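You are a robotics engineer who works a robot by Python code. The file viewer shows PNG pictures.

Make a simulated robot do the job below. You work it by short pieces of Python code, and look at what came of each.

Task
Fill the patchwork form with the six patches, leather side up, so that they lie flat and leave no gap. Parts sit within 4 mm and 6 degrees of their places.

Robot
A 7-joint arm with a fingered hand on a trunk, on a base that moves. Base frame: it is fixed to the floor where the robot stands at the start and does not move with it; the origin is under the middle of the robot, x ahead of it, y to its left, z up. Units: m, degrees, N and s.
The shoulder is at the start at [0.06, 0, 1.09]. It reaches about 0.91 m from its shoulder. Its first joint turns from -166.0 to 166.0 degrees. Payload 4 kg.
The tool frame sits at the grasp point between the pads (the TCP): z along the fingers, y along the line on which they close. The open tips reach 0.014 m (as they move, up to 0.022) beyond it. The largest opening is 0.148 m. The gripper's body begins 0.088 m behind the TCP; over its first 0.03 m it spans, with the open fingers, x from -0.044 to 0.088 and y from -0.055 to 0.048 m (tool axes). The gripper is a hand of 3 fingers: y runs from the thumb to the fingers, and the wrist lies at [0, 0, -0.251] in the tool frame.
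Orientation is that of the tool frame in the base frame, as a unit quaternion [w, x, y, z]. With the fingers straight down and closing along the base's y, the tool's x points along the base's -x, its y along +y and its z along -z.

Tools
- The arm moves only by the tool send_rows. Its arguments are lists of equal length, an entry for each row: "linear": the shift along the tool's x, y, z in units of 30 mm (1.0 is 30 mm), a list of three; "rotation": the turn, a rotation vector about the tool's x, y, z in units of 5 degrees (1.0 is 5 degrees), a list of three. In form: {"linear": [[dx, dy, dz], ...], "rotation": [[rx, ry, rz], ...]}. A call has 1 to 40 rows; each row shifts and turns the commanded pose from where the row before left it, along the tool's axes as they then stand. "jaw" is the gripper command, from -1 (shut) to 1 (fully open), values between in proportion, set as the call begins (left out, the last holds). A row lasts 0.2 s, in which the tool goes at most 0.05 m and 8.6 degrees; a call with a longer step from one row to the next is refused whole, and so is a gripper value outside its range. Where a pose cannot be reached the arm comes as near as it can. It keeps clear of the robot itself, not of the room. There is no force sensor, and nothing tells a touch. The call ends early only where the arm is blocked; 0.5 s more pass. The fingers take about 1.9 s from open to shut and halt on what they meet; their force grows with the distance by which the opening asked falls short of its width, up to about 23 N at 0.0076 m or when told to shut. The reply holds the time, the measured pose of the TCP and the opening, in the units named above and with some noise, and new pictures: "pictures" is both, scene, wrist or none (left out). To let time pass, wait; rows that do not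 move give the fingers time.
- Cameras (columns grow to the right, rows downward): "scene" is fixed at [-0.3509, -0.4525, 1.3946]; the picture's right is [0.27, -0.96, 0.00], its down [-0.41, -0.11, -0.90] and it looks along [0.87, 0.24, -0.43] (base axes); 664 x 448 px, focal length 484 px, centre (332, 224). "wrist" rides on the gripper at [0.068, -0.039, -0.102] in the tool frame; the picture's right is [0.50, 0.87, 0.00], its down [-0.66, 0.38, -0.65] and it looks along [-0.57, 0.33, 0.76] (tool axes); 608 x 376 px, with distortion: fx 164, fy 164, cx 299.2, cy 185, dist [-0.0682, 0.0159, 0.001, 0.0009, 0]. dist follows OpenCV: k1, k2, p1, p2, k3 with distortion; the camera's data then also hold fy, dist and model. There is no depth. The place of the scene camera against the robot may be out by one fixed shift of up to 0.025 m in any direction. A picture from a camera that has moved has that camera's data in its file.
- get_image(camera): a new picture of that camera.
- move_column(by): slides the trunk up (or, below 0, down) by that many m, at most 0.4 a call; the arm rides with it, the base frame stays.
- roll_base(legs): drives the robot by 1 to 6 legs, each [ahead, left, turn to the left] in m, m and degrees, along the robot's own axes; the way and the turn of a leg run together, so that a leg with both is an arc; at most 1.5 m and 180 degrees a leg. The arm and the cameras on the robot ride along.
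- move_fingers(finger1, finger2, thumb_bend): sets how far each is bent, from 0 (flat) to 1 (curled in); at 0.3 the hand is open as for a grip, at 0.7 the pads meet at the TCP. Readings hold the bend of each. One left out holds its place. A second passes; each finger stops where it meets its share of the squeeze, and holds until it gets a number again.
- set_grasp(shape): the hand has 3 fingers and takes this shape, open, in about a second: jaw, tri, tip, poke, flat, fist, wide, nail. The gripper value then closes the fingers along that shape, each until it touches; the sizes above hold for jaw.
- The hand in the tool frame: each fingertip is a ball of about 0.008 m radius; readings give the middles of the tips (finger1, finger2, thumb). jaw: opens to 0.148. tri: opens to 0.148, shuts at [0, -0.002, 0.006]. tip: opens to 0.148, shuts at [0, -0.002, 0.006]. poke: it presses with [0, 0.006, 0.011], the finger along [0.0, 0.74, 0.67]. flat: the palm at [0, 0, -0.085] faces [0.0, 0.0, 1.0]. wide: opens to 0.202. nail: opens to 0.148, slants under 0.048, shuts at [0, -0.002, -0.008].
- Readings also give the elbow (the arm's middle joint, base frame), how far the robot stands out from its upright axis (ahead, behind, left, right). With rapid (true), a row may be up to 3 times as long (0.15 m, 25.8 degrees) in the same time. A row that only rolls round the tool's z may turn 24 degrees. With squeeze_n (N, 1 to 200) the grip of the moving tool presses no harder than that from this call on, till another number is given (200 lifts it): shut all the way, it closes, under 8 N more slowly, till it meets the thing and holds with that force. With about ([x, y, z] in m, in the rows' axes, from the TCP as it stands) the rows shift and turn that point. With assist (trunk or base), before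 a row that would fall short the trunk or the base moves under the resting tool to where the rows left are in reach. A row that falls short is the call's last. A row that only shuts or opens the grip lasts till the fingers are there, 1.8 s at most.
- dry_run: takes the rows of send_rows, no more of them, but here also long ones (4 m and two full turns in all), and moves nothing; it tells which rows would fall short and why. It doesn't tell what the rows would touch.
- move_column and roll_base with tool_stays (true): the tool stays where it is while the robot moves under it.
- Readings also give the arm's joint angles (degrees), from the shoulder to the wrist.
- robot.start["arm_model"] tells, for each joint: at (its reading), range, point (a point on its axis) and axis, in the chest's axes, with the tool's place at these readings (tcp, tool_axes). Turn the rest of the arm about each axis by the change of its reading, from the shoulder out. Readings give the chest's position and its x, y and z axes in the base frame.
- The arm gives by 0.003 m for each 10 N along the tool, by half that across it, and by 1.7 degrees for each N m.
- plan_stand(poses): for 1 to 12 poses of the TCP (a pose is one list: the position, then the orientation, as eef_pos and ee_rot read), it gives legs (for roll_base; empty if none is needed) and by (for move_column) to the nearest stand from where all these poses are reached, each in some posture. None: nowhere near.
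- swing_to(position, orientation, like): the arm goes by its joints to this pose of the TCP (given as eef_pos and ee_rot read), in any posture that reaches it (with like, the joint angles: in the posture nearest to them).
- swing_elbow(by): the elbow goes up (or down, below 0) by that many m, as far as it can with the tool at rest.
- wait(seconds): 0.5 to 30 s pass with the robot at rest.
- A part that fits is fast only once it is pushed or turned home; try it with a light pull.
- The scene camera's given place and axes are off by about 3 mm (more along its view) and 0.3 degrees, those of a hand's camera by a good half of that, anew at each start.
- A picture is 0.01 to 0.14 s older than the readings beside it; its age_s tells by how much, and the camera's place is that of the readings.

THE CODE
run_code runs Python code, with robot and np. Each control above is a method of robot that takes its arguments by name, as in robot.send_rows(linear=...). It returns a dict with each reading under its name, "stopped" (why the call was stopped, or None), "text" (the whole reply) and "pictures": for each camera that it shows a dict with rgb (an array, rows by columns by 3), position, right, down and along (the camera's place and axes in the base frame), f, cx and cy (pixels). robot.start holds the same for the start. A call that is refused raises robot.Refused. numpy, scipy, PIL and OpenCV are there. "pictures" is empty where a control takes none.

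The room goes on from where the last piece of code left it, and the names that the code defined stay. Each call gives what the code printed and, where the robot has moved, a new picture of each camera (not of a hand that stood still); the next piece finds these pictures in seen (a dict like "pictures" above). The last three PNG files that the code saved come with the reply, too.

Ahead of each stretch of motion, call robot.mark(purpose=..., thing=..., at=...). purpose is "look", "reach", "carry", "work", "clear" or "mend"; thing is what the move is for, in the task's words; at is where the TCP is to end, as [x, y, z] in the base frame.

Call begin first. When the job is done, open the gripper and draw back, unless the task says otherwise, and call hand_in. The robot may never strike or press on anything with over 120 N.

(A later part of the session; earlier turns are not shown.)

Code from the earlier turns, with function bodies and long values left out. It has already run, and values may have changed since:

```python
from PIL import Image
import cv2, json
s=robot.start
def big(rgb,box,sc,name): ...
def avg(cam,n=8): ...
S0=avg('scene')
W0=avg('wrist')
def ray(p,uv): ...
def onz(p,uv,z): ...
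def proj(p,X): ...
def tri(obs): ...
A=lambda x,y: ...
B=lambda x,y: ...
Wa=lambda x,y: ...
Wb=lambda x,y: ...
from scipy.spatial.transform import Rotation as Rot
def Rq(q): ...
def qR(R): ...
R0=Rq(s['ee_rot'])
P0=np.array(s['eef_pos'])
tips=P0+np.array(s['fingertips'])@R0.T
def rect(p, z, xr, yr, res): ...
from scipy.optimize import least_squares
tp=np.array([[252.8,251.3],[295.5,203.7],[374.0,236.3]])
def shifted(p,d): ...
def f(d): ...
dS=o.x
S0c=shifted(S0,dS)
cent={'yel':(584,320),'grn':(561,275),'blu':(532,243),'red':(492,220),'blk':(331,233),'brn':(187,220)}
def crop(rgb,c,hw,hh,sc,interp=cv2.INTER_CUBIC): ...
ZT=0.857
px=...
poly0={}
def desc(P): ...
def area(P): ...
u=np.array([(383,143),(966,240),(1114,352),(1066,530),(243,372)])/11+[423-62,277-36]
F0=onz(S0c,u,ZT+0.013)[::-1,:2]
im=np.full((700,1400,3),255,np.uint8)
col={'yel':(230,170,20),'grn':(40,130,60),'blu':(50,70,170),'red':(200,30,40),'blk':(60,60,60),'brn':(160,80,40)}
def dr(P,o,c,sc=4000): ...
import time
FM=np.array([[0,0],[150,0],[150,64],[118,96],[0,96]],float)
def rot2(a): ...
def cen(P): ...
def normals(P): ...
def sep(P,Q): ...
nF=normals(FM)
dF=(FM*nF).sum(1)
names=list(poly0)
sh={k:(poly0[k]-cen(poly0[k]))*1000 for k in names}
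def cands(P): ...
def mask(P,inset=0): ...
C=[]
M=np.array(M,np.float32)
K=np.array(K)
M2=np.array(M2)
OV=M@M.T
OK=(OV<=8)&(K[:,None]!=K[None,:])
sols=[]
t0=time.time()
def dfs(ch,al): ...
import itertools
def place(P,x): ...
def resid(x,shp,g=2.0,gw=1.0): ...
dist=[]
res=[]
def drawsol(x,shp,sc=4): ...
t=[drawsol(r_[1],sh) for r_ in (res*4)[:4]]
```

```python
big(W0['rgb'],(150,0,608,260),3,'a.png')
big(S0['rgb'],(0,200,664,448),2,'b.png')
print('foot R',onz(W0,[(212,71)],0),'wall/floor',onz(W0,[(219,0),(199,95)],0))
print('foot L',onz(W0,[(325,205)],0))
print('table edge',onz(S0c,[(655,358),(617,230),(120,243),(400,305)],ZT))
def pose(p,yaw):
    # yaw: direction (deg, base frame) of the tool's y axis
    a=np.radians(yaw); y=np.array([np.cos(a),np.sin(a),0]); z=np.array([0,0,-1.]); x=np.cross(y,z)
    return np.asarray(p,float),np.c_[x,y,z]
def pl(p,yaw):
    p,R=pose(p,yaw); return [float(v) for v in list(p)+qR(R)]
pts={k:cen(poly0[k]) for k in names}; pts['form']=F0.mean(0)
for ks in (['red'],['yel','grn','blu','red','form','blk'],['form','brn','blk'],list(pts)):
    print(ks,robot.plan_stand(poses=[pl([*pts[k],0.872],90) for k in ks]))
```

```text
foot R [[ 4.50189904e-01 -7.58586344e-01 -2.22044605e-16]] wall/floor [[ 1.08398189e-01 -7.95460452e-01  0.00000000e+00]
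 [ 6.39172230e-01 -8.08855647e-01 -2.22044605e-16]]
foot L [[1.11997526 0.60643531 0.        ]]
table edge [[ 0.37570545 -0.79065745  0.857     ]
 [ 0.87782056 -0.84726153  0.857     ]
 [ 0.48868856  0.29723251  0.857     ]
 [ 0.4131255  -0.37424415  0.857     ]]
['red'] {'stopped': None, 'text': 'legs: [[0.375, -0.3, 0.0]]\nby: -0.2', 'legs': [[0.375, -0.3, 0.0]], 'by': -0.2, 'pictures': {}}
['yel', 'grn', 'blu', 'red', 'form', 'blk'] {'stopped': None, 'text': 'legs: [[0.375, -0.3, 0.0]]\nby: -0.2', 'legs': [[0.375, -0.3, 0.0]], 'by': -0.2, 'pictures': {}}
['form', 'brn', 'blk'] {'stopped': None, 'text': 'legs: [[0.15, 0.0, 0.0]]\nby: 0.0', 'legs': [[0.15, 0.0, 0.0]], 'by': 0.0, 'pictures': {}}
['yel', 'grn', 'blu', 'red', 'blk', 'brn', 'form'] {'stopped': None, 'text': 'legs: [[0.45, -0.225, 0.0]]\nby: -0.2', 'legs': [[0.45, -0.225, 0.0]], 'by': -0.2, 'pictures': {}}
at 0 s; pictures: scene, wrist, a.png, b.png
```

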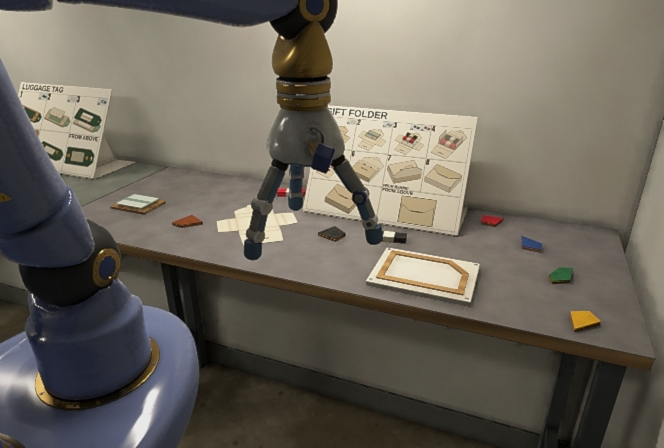

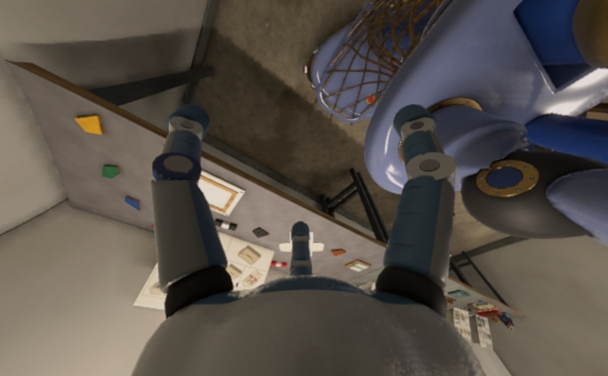

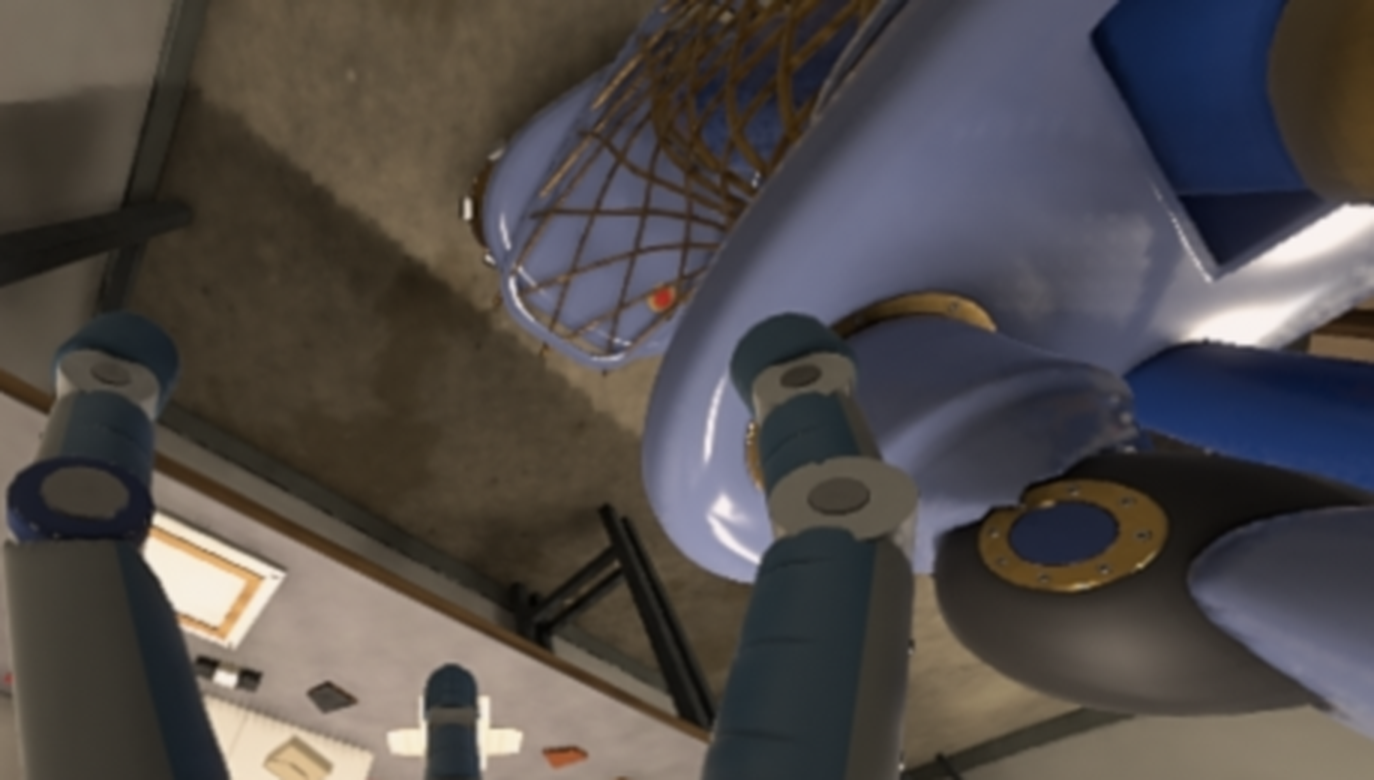

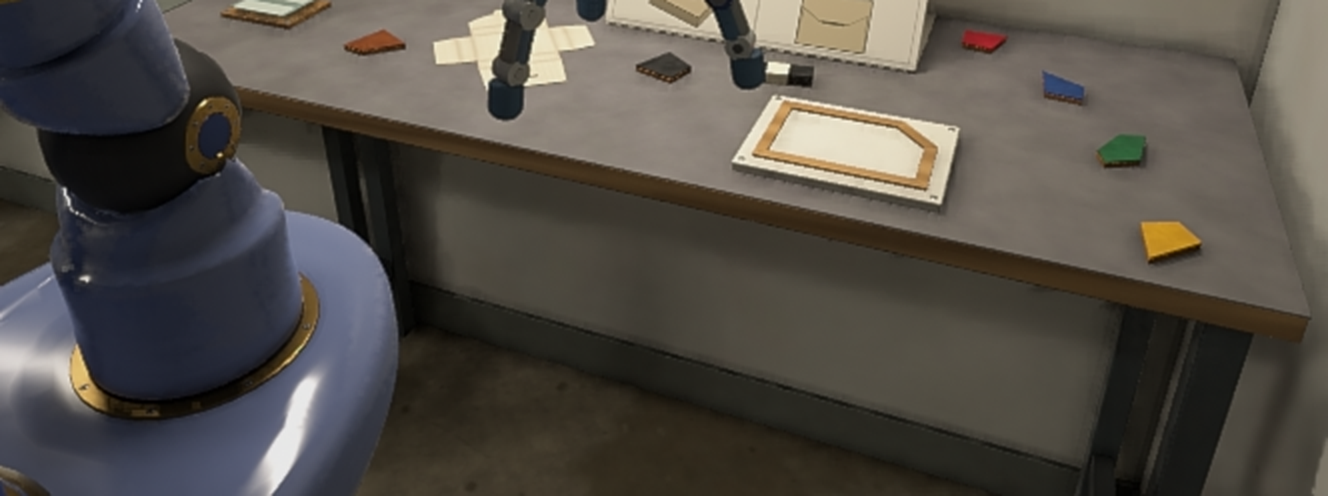

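```python
wo=np.array([(905,0),(810,125),(720,250),(675,330),(648,410),(645,470),(660,530),(700,568),(750,582)])/3+[150,0]
so=np.array([(285,210),(330,220),(370,250),(392,290),(399,340),(385,410),(350,494)])/2+[0,200]
for z in (0.92,0.89,0.86):
    print(z,'wrist',onz(W0,wo,z)[:,:2].round(3).tolist()); print(z,'scene',onz(S0c,so,z)[:,:2].round(3).tolist())
ring=np.array([(70,365),(150,417),(260,380),(320,305)])/2+[0,200]
print(onz(S0c,ring,0.925))
bo=np.array([(610,65),(500,150),(462,205),(490,265),(500,300),(545,348),(605,373),(660,355)])/3+[150,0]
for z in (0.1,0.25): print(z,onz(W0,bo,z)[:,:2].round(3).tolist())
print('left leg foot',onz(W0,[(150+606/3,506/3),(150+520/3,590/3)],0))
print('leg top R',onz(S0c,[(1218/2,200+330/2),(358/2,200+130/2)],0.80))
```

```text
0.92 wrist [[-0.065, -0.175], [-0.018, -0.173], [0.044, -0.168], [0.09, -0.158], [0.138, -0.134], [0.174, -0.102], [0.209, -0.05], [0.222, 0.013], [0.21, 0.068]]
0.92 scene [[0.208, 0.028], [0.205, -0.016], [0.179, -0.069], [0.141, -0.11], [0.095, -0.141], [0.036, -0.164], [-0.025, -0.177]]
0.89 wrist [[-0.079, -0.161], [-0.028, -0.158], [0.041, -0.153], [0.091, -0.142], [0.143, -0.116], [0.183, -0.081], [0.221, -0.024], [0.235, 0.045], [0.222, 0.105]]
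0.89 scene [[0.244, 0.059], [0.241, 0.012], [0.213, -0.044], [0.172, -0.087], [0.124, -0.121], [0.061, -0.146], [-0.004, -0.16]]
0.86 wrist [[-0.093, -0.147], [-0.037, -0.144], [0.037, -0.138], [0.091, -0.126], [0.148, -0.098], [0.191, -0.06], [0.233, 0.002], [0.248, 0.077], [0.234, 0.142]]
0.86 scene [[0.28, 0.09], [0.277, 0.04], [0.247, -0.019], [0.204, -0.065], [0.153, -0.101], [0.087, -0.127], [0.018, -0.142]]
[[ 0.01157468  0.05183867  0.925     ]
 [-0.01133121 -0.03096228  0.925     ]
 [ 0.03332089 -0.07670876  0.925     ]
 [ 0.10708888 -0.07226544  0.925     ]]
0.1 [[-0.155, -0.145], [0.037, -0.24], [0.146, -0.256], [0.208, -0.152], [0.254, -0.096], [0.288, 0.048], [0.262, 0.204], [0.164, 0.285]]
0.25 [[-0.124, -0.168], [0.044, -0.251], [0.138, -0.265], [0.192, -0.174], [0.232, -0.126], [0.261, -0.001], [0.238, 0.135], [0.153, 0.205]]
left leg foot [[0.59234136 0.53231457 0.        ]
 [1.02217881 0.51379272 0.        ]]
leg top R [[ 0.41255446 -0.74395082  0.8       ]
 [ 0.51959055  0.16833983  0.8       ]]
at 0 s; pictures: none, as the robot has not moved
```

```python
print('board TR',tri([(S0c,B(1356,95)),(W0,Wa(535,1020))]))
print('board BR',onz(S0c,[B(1290,510),B(748,425),A(512,110),A(478,222)],ZT))
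print('back edge',onz(S0c,[A(560,118),A(800,152),A(1110,198)],ZT))
print('black stick',onz(S0c,[A(265,253),A(170,246)],ZT))
am=s['arm_model']; q0=np.radians(am['at']); AX=np.array(am['axis']);AX/=np.linalg.norm(AX,axis=1)[:,None];PT=np.array(am['point']);LIM=np.radians(am['range'])
def fk(q,allp=False):
    R=np.eye(3);t=np.zeros(3);ps=[]
    for i in range(7):
        ps.append(R@PT[i]+t)
        Ri=Rot.from_rotvec(AX[i]*(q[i]-q0[i])).as_matrix()
        t=R@(PT[i]-Ri@PT[i])+t;R=R@Ri
    p=R@np.array(am['tcp'])+t; Rt=R@np.array(am['tool_axes']).T
    return (p,Rt,np.array(ps)) if allp else (p,Rt)
for e in (2,10,20,30,40):
    q=q0.copy();q[3]=np.radians(e);p,Rt,ps=fk(q,True);print(e,np.linalg.norm(ps[5]-ps[1]))
```

```text
board TR (array([ 0.88033902, -0.48038314,  1.11574374]), [array([-0.1, -0.4]), array([ 0.1, -0.4])])
board BR [[ 0.74043252 -0.46925353  0.857     ]
 [ 0.77856581 -0.06110147  0.857     ]
 [ 0.92429663 -0.48751365  0.857     ]
 [ 0.74222126 -0.47138049  0.857     ]]
back edge [[ 0.91886723 -0.51928354  0.857     ]
 [ 0.90316324 -0.67065139  0.857     ]
 [ 0.88128723 -0.84915928  0.857     ]]
black stick [[ 0.66715584 -0.35222593  0.857     ]
 [ 0.66109418 -0.29683801  0.857     ]]
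2 0.6612288114039754
10 0.6639069389599715
20 0.6627078570867969
30 0.6564671651631026
40 0.6452324164176392
at 0 s; pictures: none, as the robot has not moved
```

```python
from scipy.special import ndtr
from scipy.ndimage import gaussian_filter
def nproj(p,X):
    X=np.asarray(X,float).reshape(-1,3)-p['position']; w=X@p['along']
    return np.c_[X@p['right']/w,X@p['down']/w]*p['f']
def pixgrid(p,box,ss):
    x0,y0,x1,y1=box
    gx,gy=np.meshgrid(x0+(np.arange((x1-x0)*ss)+.5)/ss,y0+(np.arange((y1-y0)*ss)+.5)/ss)
    d=ray(p,np.c_[gx.ravel(),gy.ravel()]); w=d@p['along']
    return np.c_[d@p['right']/w,d@p['down']/w]*p['f'],gx.shape
def cover(G,Q,w):
    if area(Q)<0:Q=Q[::-1]
    n=normals(Q); return np.clip(0.5-(G@n.T-(Q*n).sum(1)).max(1)/w,0,1)
class Syn:
    def __init__(s,p,P,zt,th=0.008,m=5,ss=3,sig=0.55):
        s.p=p;s.zt=zt;s.th=th;s.ss=ss;s.sig=sig
        uv=proj(p,np.r_[np.c_[P,np.full(len(P),zt)],np.c_[P,np.full(len(P),zt-th)]])
        s.box=[int(uv[:,0].min()-m),int(uv[:,1].min()-m),int(uv[:,0].max()+m+1),int(uv[:,1].max()+m+1)]
        s.G,s.shp=pixgrid(p,s.box,ss);x0,y0,x1,y1=s.box
        s.I=np.asarray(p['rgb'],float)[y0:y1,x0:x1]
        h,w=s.I.shape[:2];yy,xx=np.mgrid[0:h,0:w];xx=xx/(w-1)*2-1;yy=yy/(h-1)*2-1
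        s.B=[np.ones_like(xx),xx,yy,xx*yy,xx*xx,yy*yy]
    def dn(s,a):
        h,w=s.I.shape[:2]
        return gaussian_filter(a.reshape(s.shp),s.sig*s.ss,mode='nearest').reshape(h,s.ss,w,s.ss).mean((1,3))
    def model(s,P):
        n=len(P);T=nproj(s.p,np.c_[P,np.full(n,s.zt)]);Bt=nproj(s.p,np.c_[P,np.full(n,s.zt-s.th)])
        w=1/s.ss;top=cover(s.G,T,w);ly=[s.dn(top)];nn=normals(P)
        for i in range(n):
            j=(i+1)%n
            if nn[i]@(s.p['position'][:2]-P[i])>0: ly.append(s.dn(cover(s.G,np.array([T[i],T[j],Bt[j],Bt[i]]),w)))
        bg=np.clip(1-sum(ly),0,1)
        A_=np.stack(ly+[bg*b for b in s.B],-1).reshape(-1,len(ly)+len(s.B))
        reg=np.zeros((len(ly)-1,A_.shape[1]));reg[:,1:len(ly)]=np.eye(len(ly)-1)*0.3
        c=np.linalg.lstsq(np.r_[A_,reg],np.r_[s.I.reshape(-1,3),np.ones((len(ly)-1,1))*0.3*np.array([[70,45,25]])],rcond=None)[0]
        return (A_@c).reshape(s.I.shape)
    def res(s,P):
        d=(s.model(P)-s.I).reshape(-1,3); Y=d@[.3,.59,.11]
        return np.r_[Y*1.5,(d[:,0]-Y)*.5,(d[:,2]-Y)*.5]
poly1={};t=[]
for k in names:
    sy=Syn(S0c,poly0[k],ZT+0.008,m=4,sig=0.45)
    f=lambda x:np.r_[sy.res(poly0[k]+x.reshape(-1,2)/1000),x*0.5]
    jac=lambda x:np.array([(f(x+0.3*e)-f(x-0.3*e))/0.6 for e in np.eye(len(x))]).T
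    o=least_squares(f,np.zeros(poly0[k].size),jac=jac,max_nfev=25)
    poly1[k]=poly0[k]+o.x.reshape(-1,2)/1000; print(k,desc(poly1[k]))
    t.append(cv2.resize(np.vstack([sy.I,sy.model(poly1[k])]).clip(0,255).astype(np.uint8),(240,400),interpolation=cv2.INTER_NEAREST))
Image.fromarray(np.hstack(t)).save('a.png');print(sum(area(P) for P in poly1.values())*1e6)
```

```text
yel v0 52.8° |60.2|  v1 102.2° |33.0|  v2 97.3° |35.7|  v3 107.6° |55.5|  A=1913
grn v0 84.4° |44.8|  v1 119.7° |48.7|  v2 77.2° |26.4|  v3 128.1° |50.8|  v4 130.5° |21.0|  A=2155
blu v0 97.6° |47.2|  v1 76.5° |34.4|  v2 128.5° |51.2|  v3 57.5° |55.5|  A=1988
red v0 96.4° |37.2|  v1 101.2° |47.7|  v2 73.6° |51.4|  v3 88.8° |42.4|  A=1962
blk v0 89.5° |40.0|  v1 108.5° |48.1|  v2 80.8° |55.6|  v3 81.1° |54.6|  A=2412
brn v0 124.7° |53.6|  v1 71.4° |58.1|  v2 80.6° |60.6|  v3 83.3° |32.4|  A=2450
12880.183680868206
at 0 s; pictures: a.png
```

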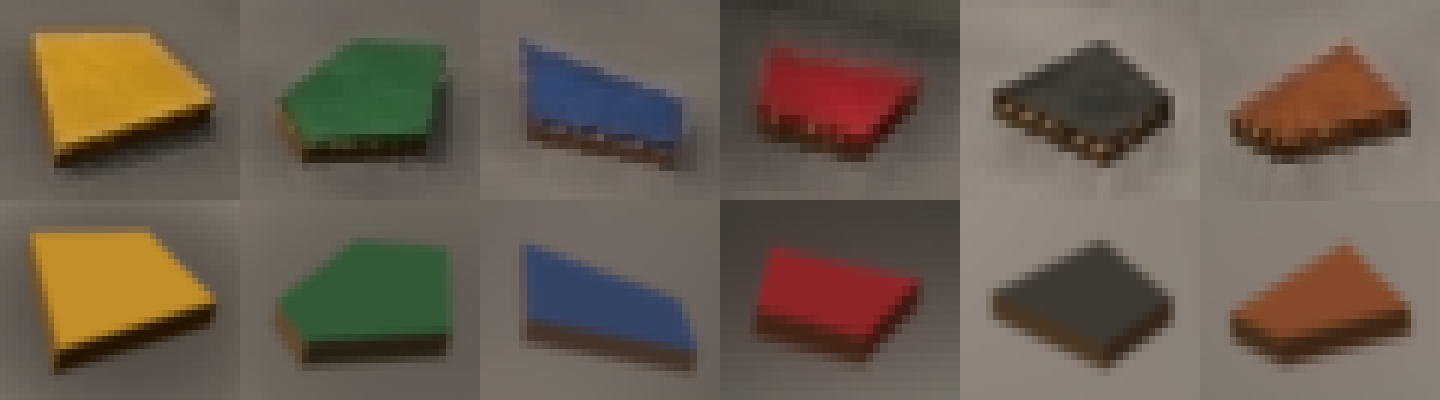

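```python
ST={'last':s}
def cur():
    r=ST['last']; return np.array(r['eef_pos'],float),Rq(r['ee_rot'])
def yawof(R): return np.degrees(np.arctan2(R[1,1],R[0,1]))
def mkrows(way,vmax=0.04,wmax=7.5,start=None,ease=True,nmin=2):
    """way: list of (pos,yaw) ; smooth path through the waypoints (corners rounded); yaw is unwrapped by caller"""
    p0,R0_=cur() if start is None else start
    y0=yawof(R0_); y0+=360*round((ST.get('yaw',y0)-y0)/360)
    W=np.array([np.r_[p0,y0]]+[np.r_[w[0],w[1]] for w in way],float)
    # round the corners
    pts=[W[0]]
    for i in range(1,len(W)-1):
        a,b,c=W[i-1],W[i],W[i+1]
        la,lc=np.linalg.norm((b-a)[:3]),np.linalg.norm((c-b)[:3])
        rr=min(0.5*la,0.5*lc,0.04)
        A_=b+(a-b)*rr/max(la,1e-6);C_=b+(c-b)*rr/max(lc,1e-6)
        for t in np.linspace(0,1,9): pts.append((1-t)**2*A_+2*t*(1-t)*b+t*t*C_)
    pts.append(W[-1]);pts=np.array(pts)
    d=np.diff(pts,axis=0);cost=np.maximum(np.linalg.norm(d[:,:3],axis=1)/vmax,np.abs(d[:,3])/wmax)+1e-9
    S=np.r_[0,np.cumsum(cost)];L=S[-1]
    n=max(nmin,int(np.ceil(L+(2 if ease else 0))))
    w=np.ones(n)
    if ease and n>=3:
        w=np.minimum(np.minimum(1,(np.arange(n)+1)/2.0),(n-np.arange(n)-0.4)/2.6)
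    while (w/w.sum()*L).max()>1.1:
        n+=1;w=np.minimum(np.minimum(1,(np.arange(n)+1)/2.0),(n-np.arange(n)-0.4)/2.6)
    ss=np.cumsum(w)/w.sum()*L
    Q=np.c_[[np.interp(ss,S,pts[:,k]) for k in range(4)]].T
    lin=[];ro=[];p,R=p0,R0_
    tilt=Rot.from_matrix(R0_@pose(p0,y0)[1].T).as_rotvec()
    for i,q in enumerate(Q):
        pn,Rn=pose(q[:3],q[3]); Rn=Rot.from_rotvec(tilt*(1-(i+1)/n)).as_matrix()@Rn
        lin.append((R.T@(pn-p)/0.03).tolist());ro.append((np.degrees(Rot.from_matrix(R.T@Rn).as_rotvec())/5).tolist());p,R=pn,Rn
    return lin,ro
def show(r):
    p,R=np.array(r['eef_pos']),Rq(r['ee_rot'])
    print('t',r['t'],'stopped',r['stopped'],'pos',p,'yaw %.2f'%yawof(R),'tilt',np.degrees(R[:2,2]).round(2),'gap',r['finger_gap'],'bend',r['bend'],'\n  q',r['joint angles'],'elbow',r['elbow'],'base',r['robot x, y, heading'],'chest',r['chest position'])
def go(way,dry=False,vmax=0.04,wmax=7.5,nmin=2,ease=True,**kw):
    lin,ro=mkrows(way,vmax,wmax,nmin=nmin,ease=ease)
    if dry:
        print(len(lin),robot.dry_run(linear=lin,rotation=ro)['text']);return
    r=robot.send_rows(linear=lin,rotation=ro,**kw);ST['last']=r;ST['yaw']=way[-1][1];show(r)
    print('  err mm',((np.array(r['eef_pos'])-way[-1][0])*1000).round(1),len(lin),'rows');return r
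ST['yaw']=90
w=[((0.47,-0.17,1.0),60)]
go(w,dry=True)
print('wall',onz(W0,[(216.7,16.7),(192.7,101.7)],0))
```

```text
12 every row is in reach
fingertips at the last pose, as now bent (base frame): [[0.429, -0.098, 0.994], [0.552, -0.169, 0.994], [0.429, -0.24, 0.994]]
wall [[ 0.17800841 -0.79206083  0.        ]
 [ 0.70694308 -0.84219792  0.        ]]
at 0 s; pictures: scene, wrist
```

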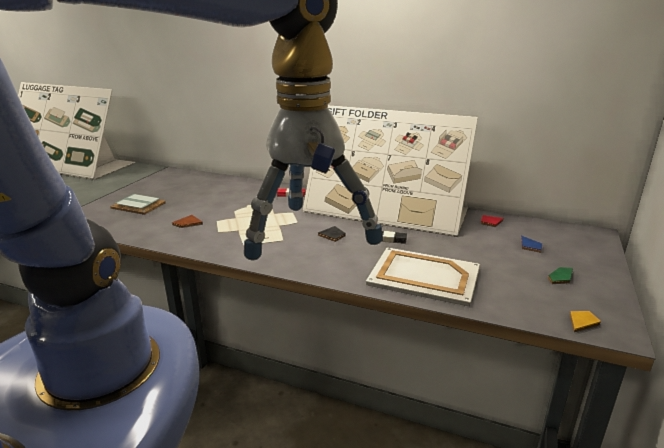

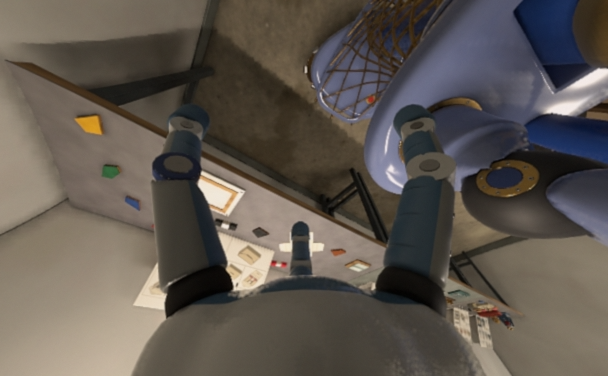

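```python
CAMT={k:R0.T@np.asarray(W0[k]) for k in('right','down','along')};CAMP=R0.T@(W0['position']-P0);print(CAMP,CAMT)
def vcam(p,yaw):
    p,R=pose(p,yaw);q={k:v for k,v in W0.items()};q['position']=p+R@CAMP
    for k in CAMT:q[k]=R@CAMT[k]
    return q
def overlay(cam,polys,rgb=None,sc=1):
    im=cv2.resize(np.asarray(cam['rgb'] if rgb is None else rgb,np.float32),None,fx=sc,fy=sc,interpolation=cv2.INTER_CUBIC).clip(0,255).astype(np.uint8).copy()
    for P,z,c in polys:
        Q=np.concatenate([np.linspace(P[i],P[(i+1)%len(P)],6) for i in range(len(P))]);X=np.c_[Q,np.full(len(Q),z)]
        w=(X-cam['position'])@cam['along']
        if (w/np.linalg.norm(X-cam['position'],axis=1)).min()<0.3:continue
        cv2.polylines(im,[((proj(cam,X)*sc-.5)*16).astype(np.int32)],True,c,1,cv2.LINE_AA,4)
    return im
allp=[(poly1[k],ZT+.008,(0,255,255)) for k in names]+[(F0,ZT+.013,(255,0,255))]
t=[overlay(vcam(p,y),allp) for p,y in [((0.47,-0.17,1.0),60),((0.47,-0.17,1.0),35),((0.48,-0.17,0.99),85),((0.61,-0.63,0.99),60),((0.61,-0.63,0.99),30),((0.61,-0.63,0.99),80)]]
Image.fromarray(np.vstack([np.hstack(t[i:i+2]) for i in (0,2,4)])).save('a.png')
```

```text
[ 0.06761906 -0.04053532 -0.1027    ] {'right': array([ 5.01331599e-01,  8.65299068e-01, -2.00000000e-04]), 'down': array([-0.65484289,  0.37921044, -0.6537    ]), 'along': array([-0.56554527,  0.32793175,  0.7568    ])}
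at 0 s; pictures: a.png
```

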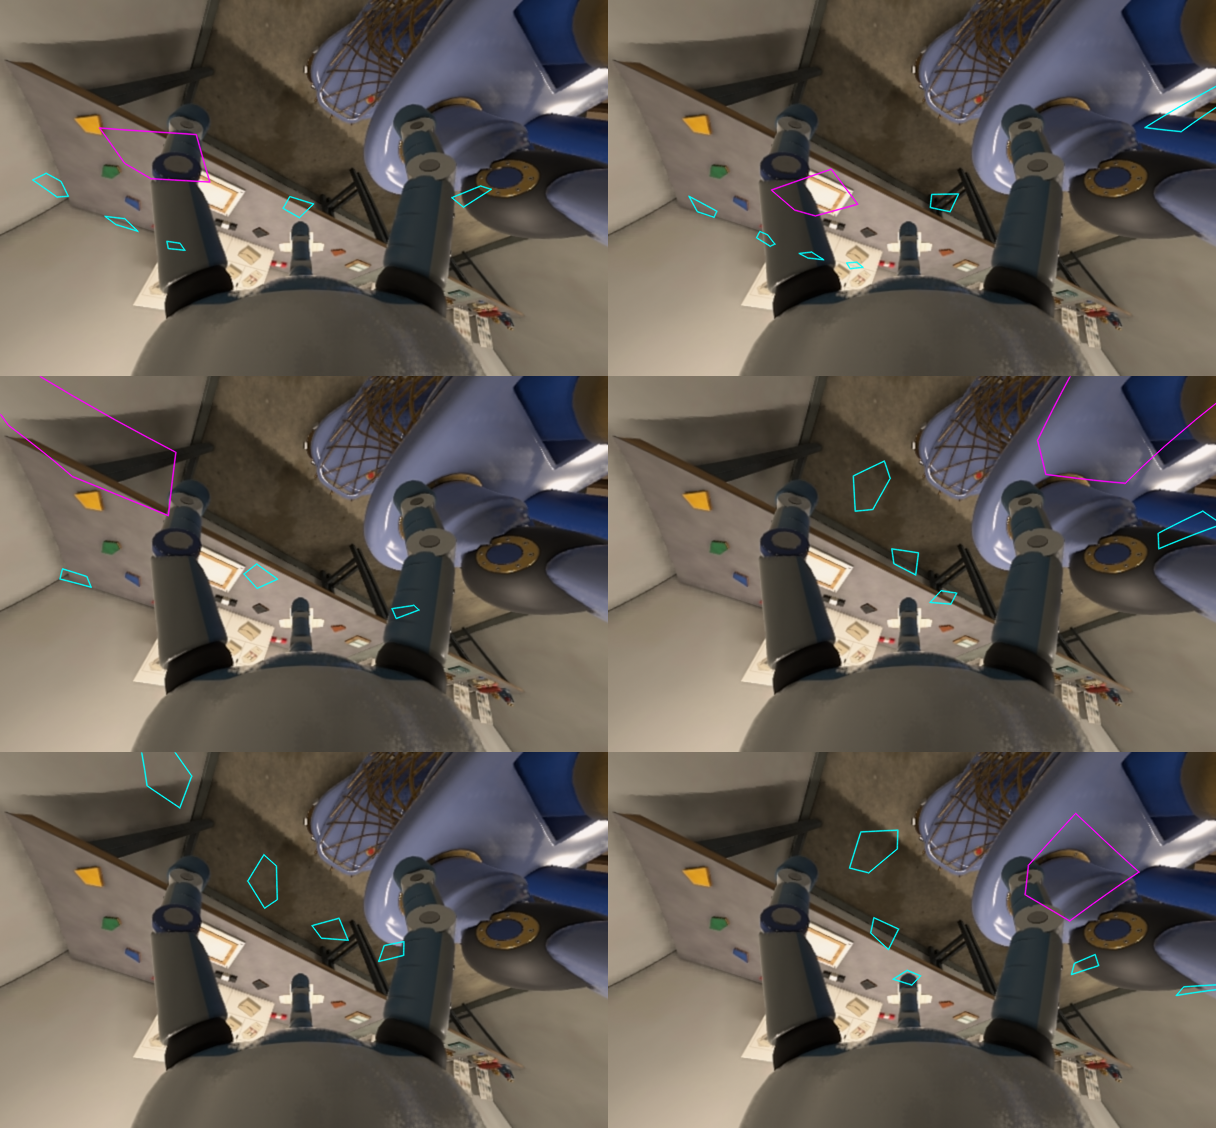

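```python
robot.mark(purpose="reach",thing="green patch",at=[0.60,-0.679,0.872])
r=go([((0.47,-0.17,1.0),60)],pictures='none')
def snap(cam='wrist',n=6):
    ps=[];rs=[]
    for i in range(n):
        r=robot.get_image(camera=cam);ps.append(r['pictures'][cam]);rs.append(r)
    q=dict(ps[-1]);q['rgb']=np.mean([np.asarray(p['rgb'],np.float32) for p in ps],0)
    for k in('position','right','down','along'):q[k]=np.mean([p[k] for p in ps],0)
    if 'eef_pos' in rs[0]:
        q['P']=np.mean([r['eef_pos'] for r in rs],0);q['R']=Rot.from_matrix([Rq(r['ee_rot']) for r in rs]).mean().as_matrix()
        q['tips']=np.mean([r['fingertips'] for r in rs],0)
        print('sd mm',(np.std([r['eef_pos'] for r in rs],0)*1000).round(2))
    print('cam sd mm',(np.std([p['position'] for p in ps],0)*1000).round(2),list(rs[0].keys()))
    return q
W1=snap();S1=shifted(snap('scene'),dS)
Image.fromarray(overlay(W1,allp,sc=2)).save('a.png')
```

```text
t 2.9 stopped None pos [ 0.4703 -0.166   0.999 ] yaw 60.34 tilt [0.09 0.33] gap 0.1482 bend [0.3, 0.3, 0.3] 
  q [-8.7, 24.5, -39.2, 102.4, 17.9, 59.5, -97.6] elbow [0.2249, 0.0015, 1.3852] base [0.0017, 0.0018, -0.2] chest [-0.0002, -0.0001, 1.0903]
  err mm [ 0.3  4.  -1. ] 12 rows
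cam sd mm [0. 0. 0.] ['stopped', 'text', 'taken', 'pictures']
cam sd mm [0. 0. 0.] ['stopped', 'text', 'taken', 'pictures']
at 3 s; pictures: scene, wrist, a.png
```

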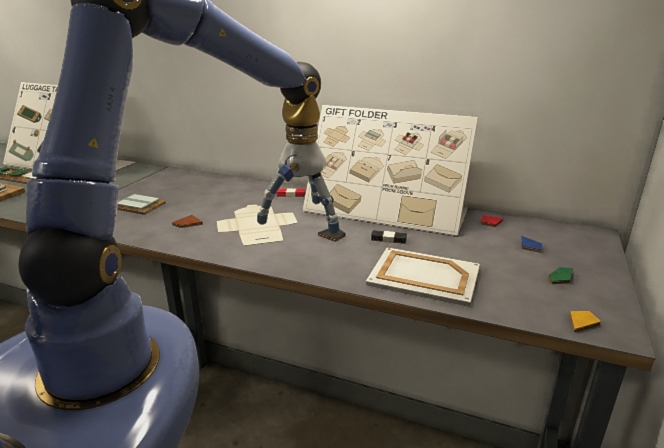

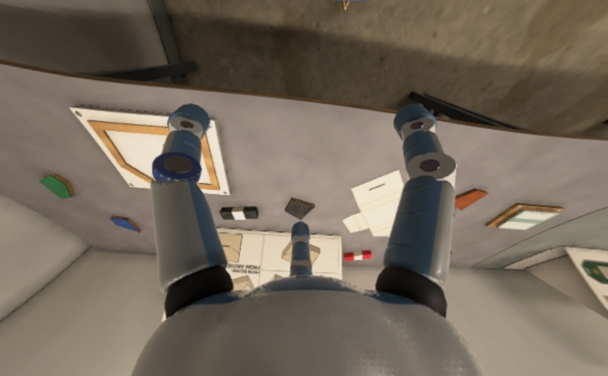

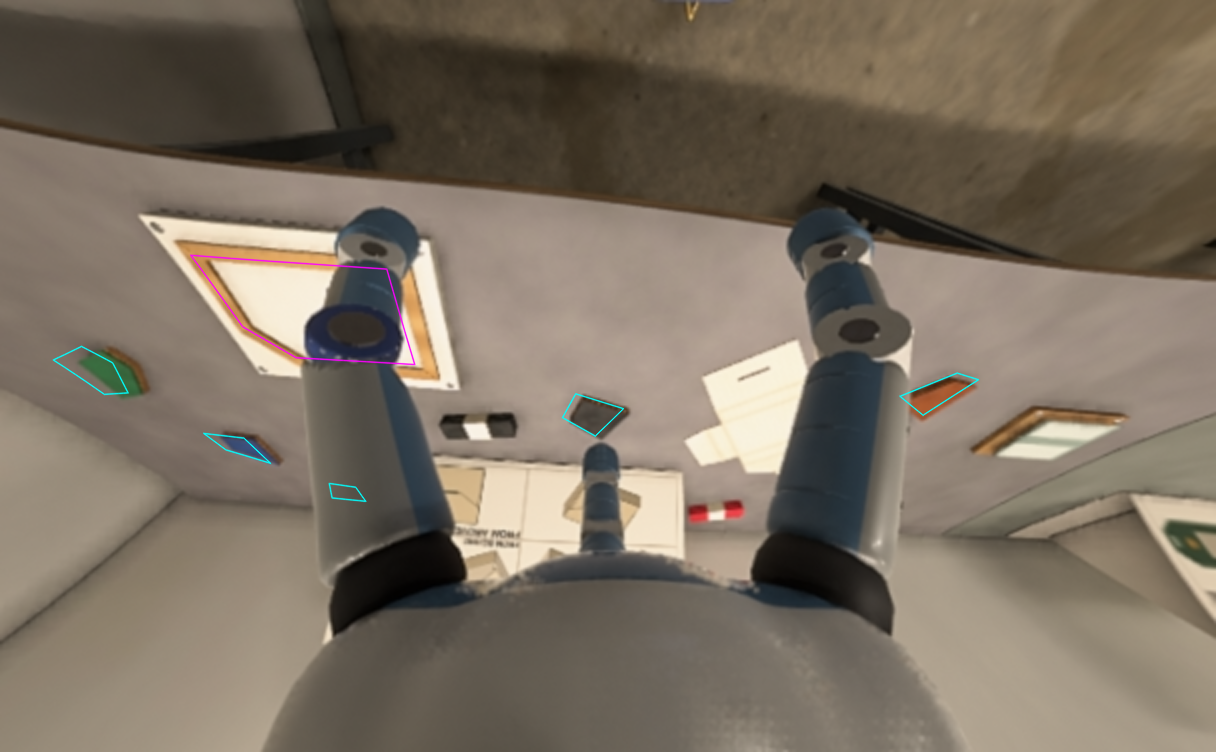

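```python
print({k:v for k,v in W1.items() if k!='rgb'});print({k:v for k,v in seen['wrist'].items() if k!='rgb'});print(robot.get_image(camera='wrist')['text'])
big(W1['rgb'],(20,95,260,245),6,'a.png');big(W1['rgb'],(270,160,580,270),5,'b.png');big(S1['rgb'],(170,190,490,310),4.5,'c.png')
```

```text
{'position': array([ 0.3914, -0.169 ,  1.1015]), 'right': array([-0.0054,  1.    ,  0.0031]), 'down': array([0.7568, 0.0021, 0.6536]), 'along': array([ 0.6536,  0.0058, -0.7568]), 'f': 164.0, 'cx': 299.2, 'cy': 185.0, 'fy': 164.0, 'dist': array([-0.0682,  0.0159,  0.001 ,  0.0009,  0.    ]), 'model': 'radial', 'age_s': 0.117}
{'position': array([ 0.3914, -0.169 ,  1.1015]), 'right': array([-0.0054,  1.    ,  0.0031]), 'down': array([0.7568, 0.0021, 0.6536]), 'along': array([ 0.6536,  0.0058, -0.7568]), 'f': 164.0, 'cx': 299.2, 'cy': 185.0, 'fy': 164.0, 'dist': array([-0.0682,  0.0159,  0.001 ,  0.0009,  0.    ]), 'model': 'radial', 'age_s': 0.117}
taken
at 3 s; pictures: a.png, b.png, c.png
```

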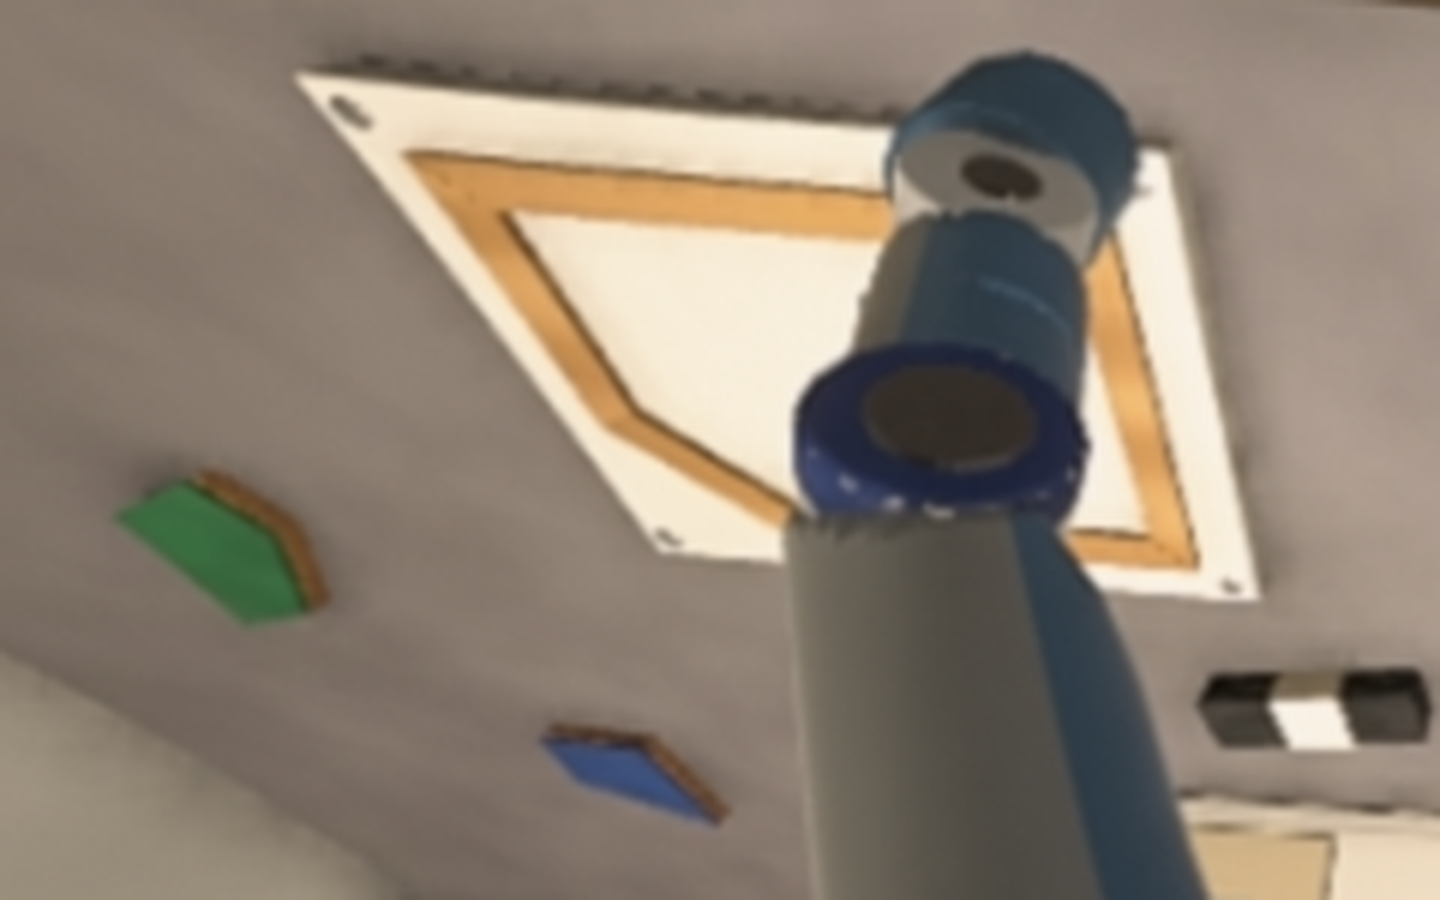

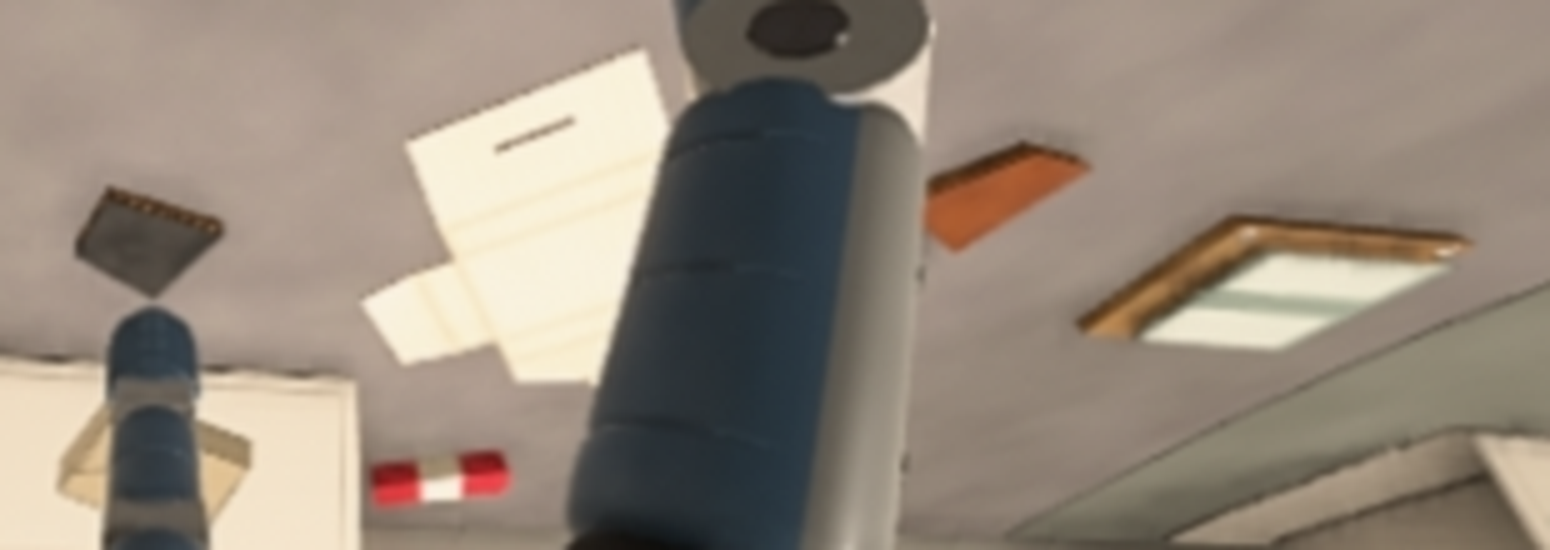

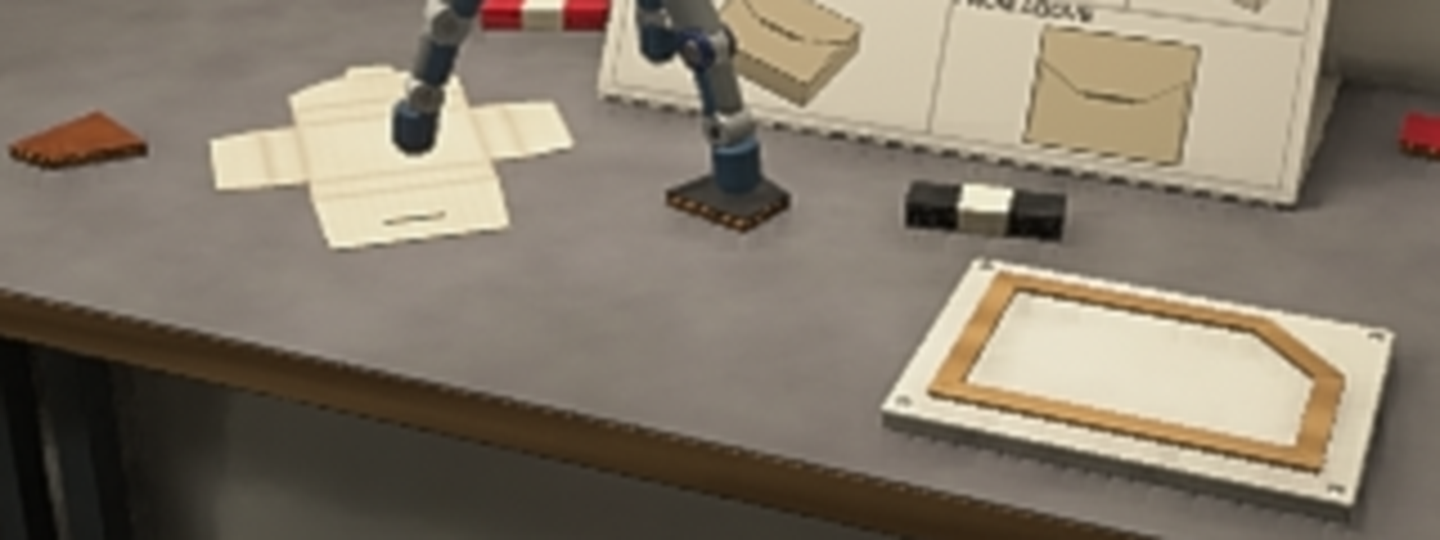

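```python
Fb=lambda x,y:(361+x/11,241+y/11)
W1a=lambda x,y:(20+x/6,95+y/6)
W1b=lambda x,y:(270+x/5,160+y/5)
S1c=lambda x,y:(170+x/4.5,190+y/4.5)
def PC(k,j):
    i=list(cent).index(k);c=cent[k];return tuple((np.array(px[k][j],float)-[480*(i%3),384*(i//3)])/12+[c[0]-20,c[1]-16])
OBS={'bNR':[('S',Fb(1208,678)),('W1',W1a(294,72))],
'bFR':[('S',Fb(1309,250)),('W1',W1a(657,552))],
'bFL':[('S',Fb(283,68)),('W1',W1a(1262,600)),('W0',Wb(138,183))],
'bNL':[('S',Fb(53,437)),('W1',W1a(1170,151)),('W0',Wb(228,54))],
'rNR':[('S',Fb(1127,582)),('W1',W1a(405,155))],
'rFL':[('S',Fb(342,103)),('W1',W1a(1197,571)),('W0',Wb(124,166))],
'iNR':[('S',Fb(1066,530)),('W1',W1a(500,212))],
'iC':[('S',Fb(1114,352)),('W1',W1a(627,410))],
'g1':[('S',PC('grn',2)),('W1',W1a(246,628)),('W0',Wa(406,502))],
'g2':[('S',PC('grn',3)),('W1',W1a(114,518)),('W0',Wa(413,461))],
'b0':[('S',PC('blu',0)),('W1',W1a(716,825)),('W0',Wa(558,642))],
'k1':[('S',PC('blk',1)),('W1',W1b(154,297)),('W0',Wb(293,290))],
'n1':[('S',PC('brn',1)),('W1',W1b(955,254)),('W0',Wb(676,381))],
'n0':[('S',PC('brn',0)),('W1',W1b(1091,167)),('W0',Wb(731,360))],
'p1':[('S',S1c(509,226)),('W1',W1b(405,143))],
'p2':[('S',S1c(331,249)),('W1',W1b(644,48))],
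'p3':[('S',S1c(574,147)),('W1',W1b(360,304)),('W0',Wb(394,318))],
'y0':[('S',PC('yel',0)),('W0',Wa(411,339))],
'y2':[('S',PC('yel',2)),('W0',Wa(298,275))],
'tc':[('S',A(1260,714)),('W0',Wa(22,41))]}
def adj(p,d,df=0):
    # d: shift (3) and turn (3), both in the camera's own axes
    q=dict(p);M_=np.c_[p['right'],p['down'],p['along']];u,_,vt=np.linalg.svd(M_);M_=u@vt
    q['position']=p['position']+M_@d[:3];M_=M_@Rot.from_rotvec(d[3:6]).as_matrix()
    q['right'],q['down'],q['along']=M_.T;q['f']=p['f']*(1+df)
    if 'fy' in p:q['fy']=p['fy']*(1+df)
    return q
keys=list(OBS);r1=ST['last'];tips1=np.array(r1['eef_pos'])+np.array(r1['fingertips'])@Rq(r1['ee_rot']).T
def cams(x): return {'S':adj(S0c,x[:6],x[12]),'W0':adj(W0,x[6:12],x[13]),'W1':adj(W1,x[6:12],x[13])}
def f(x):
    c=cams(x);X=x[14:].reshape(-1,3);r=[]
    for k,P in zip(keys,X):
        for n,uv in OBS[k]: r+=list((proj(c[n],P)[0]-uv)/0.5)
    r+=list((proj(c['S'],tips)-tp).ravel()/0.7)
    r+=list((proj(c['S'],tips1[[0,2]])-[S1c(414,133),S1c(737,171)]).ravel()/0.7)
    return np.r_[r,x[:3]/0.015,x[3:6]/0.005,x[6:9]/0.002,x[9:12]/0.003,x[12:14]/0.003]
c=cams(np.zeros(14));X0=np.array([tri([(c[n],uv) for n,uv in OBS[k]])[0] for k in keys])
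o=least_squares(f,np.r_[np.zeros(14),X0.ravel()],x_scale=0.001)
print(o.cost,o.x[:14].round(4));c=cams(o.x)
for k,P in zip(keys,o.x[14:].reshape(-1,3)): print(k,P.round(4),[(proj(c[n],P)[0]-uv).round(1).tolist() for n,uv in OBS[k]])
print(f(o.x)[-24:].round(1))
```

```text
14.532692605270956 [ 0.0016  0.0001 -0.0068  0.0005 -0.0021  0.0016 -0.0012  0.0008  0.0012
 -0.0006  0.0002 -0.0019 -0.0022  0.0017]
bNR [ 0.4533 -0.5044  0.8584] [[0.2, -0.2], [0.1, -0.2]]
bFR [ 0.6072 -0.5207  0.8605] [[0.1, -0.2], [0.1, -0.2]]
bFL [ 0.6313 -0.3121  0.859 ] [[0.1, 0.0], [-0.2, 0.3], [0.5, -0.3]]
bNL [ 0.476  -0.2949  0.8578] [[-0.2, 0.3], [-0.1, 0.1], [-0.1, 0.4]]
rNR [ 0.4712 -0.4893  0.8635] [[-0.0, 0.0], [-0.0, 0.0]]
rFL [ 0.6128 -0.3274  0.8631] [[0.1, -0.2], [0.1, -0.1], [-0.0, -0.2]]
iNR [ 0.4863 -0.4782  0.8627] [[-0.1, 0.1], [-0.1, 0.1]]
iC [ 0.5467 -0.4842  0.8654] [[-0.2, 0.3], [-0.1, 0.2]]
g1 [ 0.6482 -0.7149  0.8566] [[0.3, -0.1], [0.0, -0.7], [0.1, 0.8]]
g2 [ 0.5942 -0.701   0.857 ] [[0.2, -0.2], [0.1, -0.5], [-0.1, 0.5]]
b0 [ 0.7805 -0.6171  0.8585] [[0.0, 0.2], [-0.1, -0.1], [0.0, 0.4]]
k1 [ 0.7123 -0.1638  0.8582] [[-0.4, -0.0], [-0.0, 0.2], [-0.4, -0.4]]
n1 [0.6863 0.2281 0.8553] [[-0.1, -0.0], [0.1, 0.1], [-0.4, -0.3]]
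n0 [0.6265 0.2508 0.8557] [[-0.0, -0.1], [-0.0, -0.1], [0.0, 0.0]]
p1 [ 0.6207 -0.0595  0.8482] [[0.2, 0.0], [0.2, -0.0]]
p2 [0.5711 0.0233 0.8481] [[-0.1, -0.1], [-0.1, -0.0]]
p3 [ 0.7389 -0.0556  0.8418] [[0.3, -0.1], [0.2, -0.1], [0.0, -0.0]]
y0 [ 0.4759 -0.683   0.856 ] [[-0.2, 0.3], [-0.3, 0.3]]
y2 [ 0.4552 -0.7297  0.8587] [[-0.0, 0.1], [-0.1, 0.1]]
tc [ 0.3818 -0.7982  0.8498] [[0.1, -0.2], [0.1, -0.2]]
[ 1.4 -0.2  0.3  0.1 -1.   0.2  0.  -0.  -1.9 -0.2  0.1  0.  -0.5  0.1
 -0.4  0.3 -0.6  0.4  0.6 -0.2  0.1 -0.6 -0.7  0.6]
at 3 s; pictures: none, as the robot has not moved
```

```python
XC=o.x[:14].copy();SC=c['S'];ZT=0.849
for k in names:
    poly1[k]=onz(SC,proj(S0c,np.c_[poly1[k],np.full(len(poly1[k]),0.865)]),0.857)[:,:2]
    poly0[k]=onz(SC,proj(S0c,np.c_[poly0[k],np.full(len(poly0[k]),0.865)]),0.857)[:,:2]
    print(k,cen(poly1[k]).round(4),desc(poly1[k]))
F0=onz(SC,[Fb(*a) for a in [(383,143),(966,240),(1114,352),(1066,530),(243,372)]],0.863)[::-1,:2];print(F0.round(4),desc(F0))
E=onz(SC,[A(1260,714),A(0,445),B(110,537)],ZT);print(E)
print(onz(c['W1'],[(100,80.5),(300,95),(500,126)],ZT))
print('TR',tri([(SC,B(1356,95)),(c['W0'],Wa(535,1020))]))
print('back edge',onz(SC,[A(560,118),A(800,152),A(1110,198)],ZT))
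e=E[2,:2]-E[0,:2];e/=np.linalg.norm(e);n=np.array([e[1],-e[0]]);print(n,np.degrees(np.arctan2(n[1],n[0])))
for b in [(0.15,-0.42),(0.16,-0.41),(0.155,-0.43)]:
    shd=np.array(b)+0.06*n;print(b,'base-edge',(E[0,:2]-b)@n,{k:round(np.linalg.norm(cen(poly1[k])-shd),3) for k in names})
```

```text
yel [ 0.4568 -0.7021] v0 52.9° |61.3|  v1 102.2° |33.7|  v2 97.4° |36.4|  v3 107.5° |56.6|  A=1990
grn [ 0.6122 -0.6881] v0 84.6° |45.7|  v1 119.5° |49.7|  v2 77.5° |27.0|  v3 127.9° |51.7|  v4 130.5° |21.5|  A=2244
blu [ 0.7433 -0.6377] v0 97.8° |48.2|  v1 76.2° |35.2|  v2 128.7° |52.4|  v3 57.3° |56.7|  A=2072
red [ 0.859  -0.5487] v0 96.6° |38.1|  v1 101.0° |48.7|  v2 73.9° |52.6|  v3 88.5° |43.4|  A=2049
blk [ 0.676  -0.1696] v0 89.4° |40.9|  v1 108.6° |49.4|  v2 80.8° |56.8|  v3 81.2° |56.1|  A=2532
brn [0.6444 0.2149] v0 124.8° |55.0|  v1 71.3° |59.8|  v2 80.6° |62.1|  v3 83.3° |33.3|  A=2586
[[ 0.5011 -0.3264]
 [ 0.4865 -0.4784]
 [ 0.552  -0.4846]
 [ 0.588  -0.4551]
 [ 0.5971 -0.3382]] v0 88.5° |152.7|  v1 90.0° |65.8|  v2 135.2° |46.6|  v3 133.8° |117.2|  v4 92.6° |96.7|  A=14291
[[ 0.38226571 -0.79838805  0.849     ]
 [ 0.43844821 -0.25032394  0.849     ]
 [ 0.50069065  0.31052307  0.849     ]]
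[[ 0.42195003 -0.44333112  0.849     ]
 [ 0.44454878 -0.16825541  0.849     ]
 [ 0.48063309  0.15942947  0.849     ]]
TR (array([ 0.90012401, -0.4825672 ,  1.11325982]), [array([-0.1, -0.3]), array([ 0.1, -0.3])])
back edge [[ 0.9389489  -0.521656    0.849     ]
 [ 0.9221728  -0.67619892  0.849     ]
 [ 0.89899848 -0.85814031  0.849     ]]
[ 0.99434585 -0.10619007] -6.095735781679541
(0.15, -0.42) base-edge 0.27113349754487237 {'yel': np.float64(0.37), 'grn': np.float64(0.48), 'blu': np.float64(0.574), 'red': np.float64(0.661), 'blk': np.float64(0.532), 'brn': np.float64(0.775)}
(0.16, -0.41) base-edge 0.26225193972230393 {'yel': np.float64(0.371), 'grn': np.float64(0.477), 'blu': np.float64(0.569), 'red': np.float64(0.653), 'blk': np.float64(0.519), 'brn': np.float64(0.761)}
(0.155, -0.43) base-edge 0.26509986761675597 {'yel': np.float64(0.359), 'grn': np.float64(0.471), 'blu': np.float64(0.566), 'red': np.float64(0.654), 'blk': np.float64(0.533), 'brn': np.float64(0.78)}
at 3 s; pictures: none, as the robot has not moved
```

```python
for e_ in (30,35,40,130,140,147):
    q=q0.copy();q[3]=np.radians(e_);p,Rt,ps=fk(q,True);print(e_,np.linalg.norm(ps[5]-ps[1]).round(4))
# reach limit as the robot itself reports it, from the present stand
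for x in (0.70,0.705,0.71,0.715,0.72):
    print(x-0.06,end=' ');go([((x,0.0,0.90),60)],dry=True)
for x in (0.33,0.31,0.29):
    print(x-0.06,end=' ');go([((x,0.0,0.96),60)],dry=True)
print(ST['last']['stands out'])
```

```text
30 0.6565
35 0.6515
40 0.6452
130 0.3453
140 0.2946
147 0.2578
0.6399999999999999 10 every row is in reach
fingertips at the last pose, as now bent (base frame): [[0.659, 0.067, 0.893], [0.782, -0.005, 0.894], [0.659, -0.075, 0.894]]
0.645 10 every row is in reach
fingertips at the last pose, as now bent (base frame): [[0.664, 0.067, 0.893], [0.787, -0.005, 0.894], [0.664, -0.075, 0.894]]
0.6499999999999999 10 every row is in reach
fingertips at the last pose, as now bent (base frame): [[0.669, 0.067, 0.893], [0.792, -0.005, 0.893], [0.669, -0.075, 0.894]]
0.655 10 every row is in reach
fingertips at the last pose, as now bent (base frame): [[0.674, 0.067, 0.893], [0.797, -0.005, 0.893], [0.674, -0.075, 0.894]]
0.6599999999999999 10 every row is in reach
fingertips at the last pose, as now bent (base frame): [[0.679, 0.067, 0.893], [0.802, -0.005, 0.893], [0.679, -0.075, 0.894]]
0.27 8 every row is in reach
fingertips at the last pose, as now bent (base frame): [[0.289, 0.069, 0.954], [0.412, -0.003, 0.954], [0.289, -0.073, 0.955]]
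0.25 8 every row is in reach
fingertips at the last pose, as now bent (base frame): [[0.269, 0.069, 0.954], [0.392, -0.003, 0.954], [0.269, -0.073, 0.955]]
0.22999999999999998 9 every row is in reach
fingertips at the last pose, as now bent (base frame): [[0.25, 0.069, 0.954], [0.372, -0.003, 0.954], [0.249, -0.073, 0.954]]
[0.561, 0.285, 0.318, 0.261]
at 3 s; pictures: scene, wrist
```

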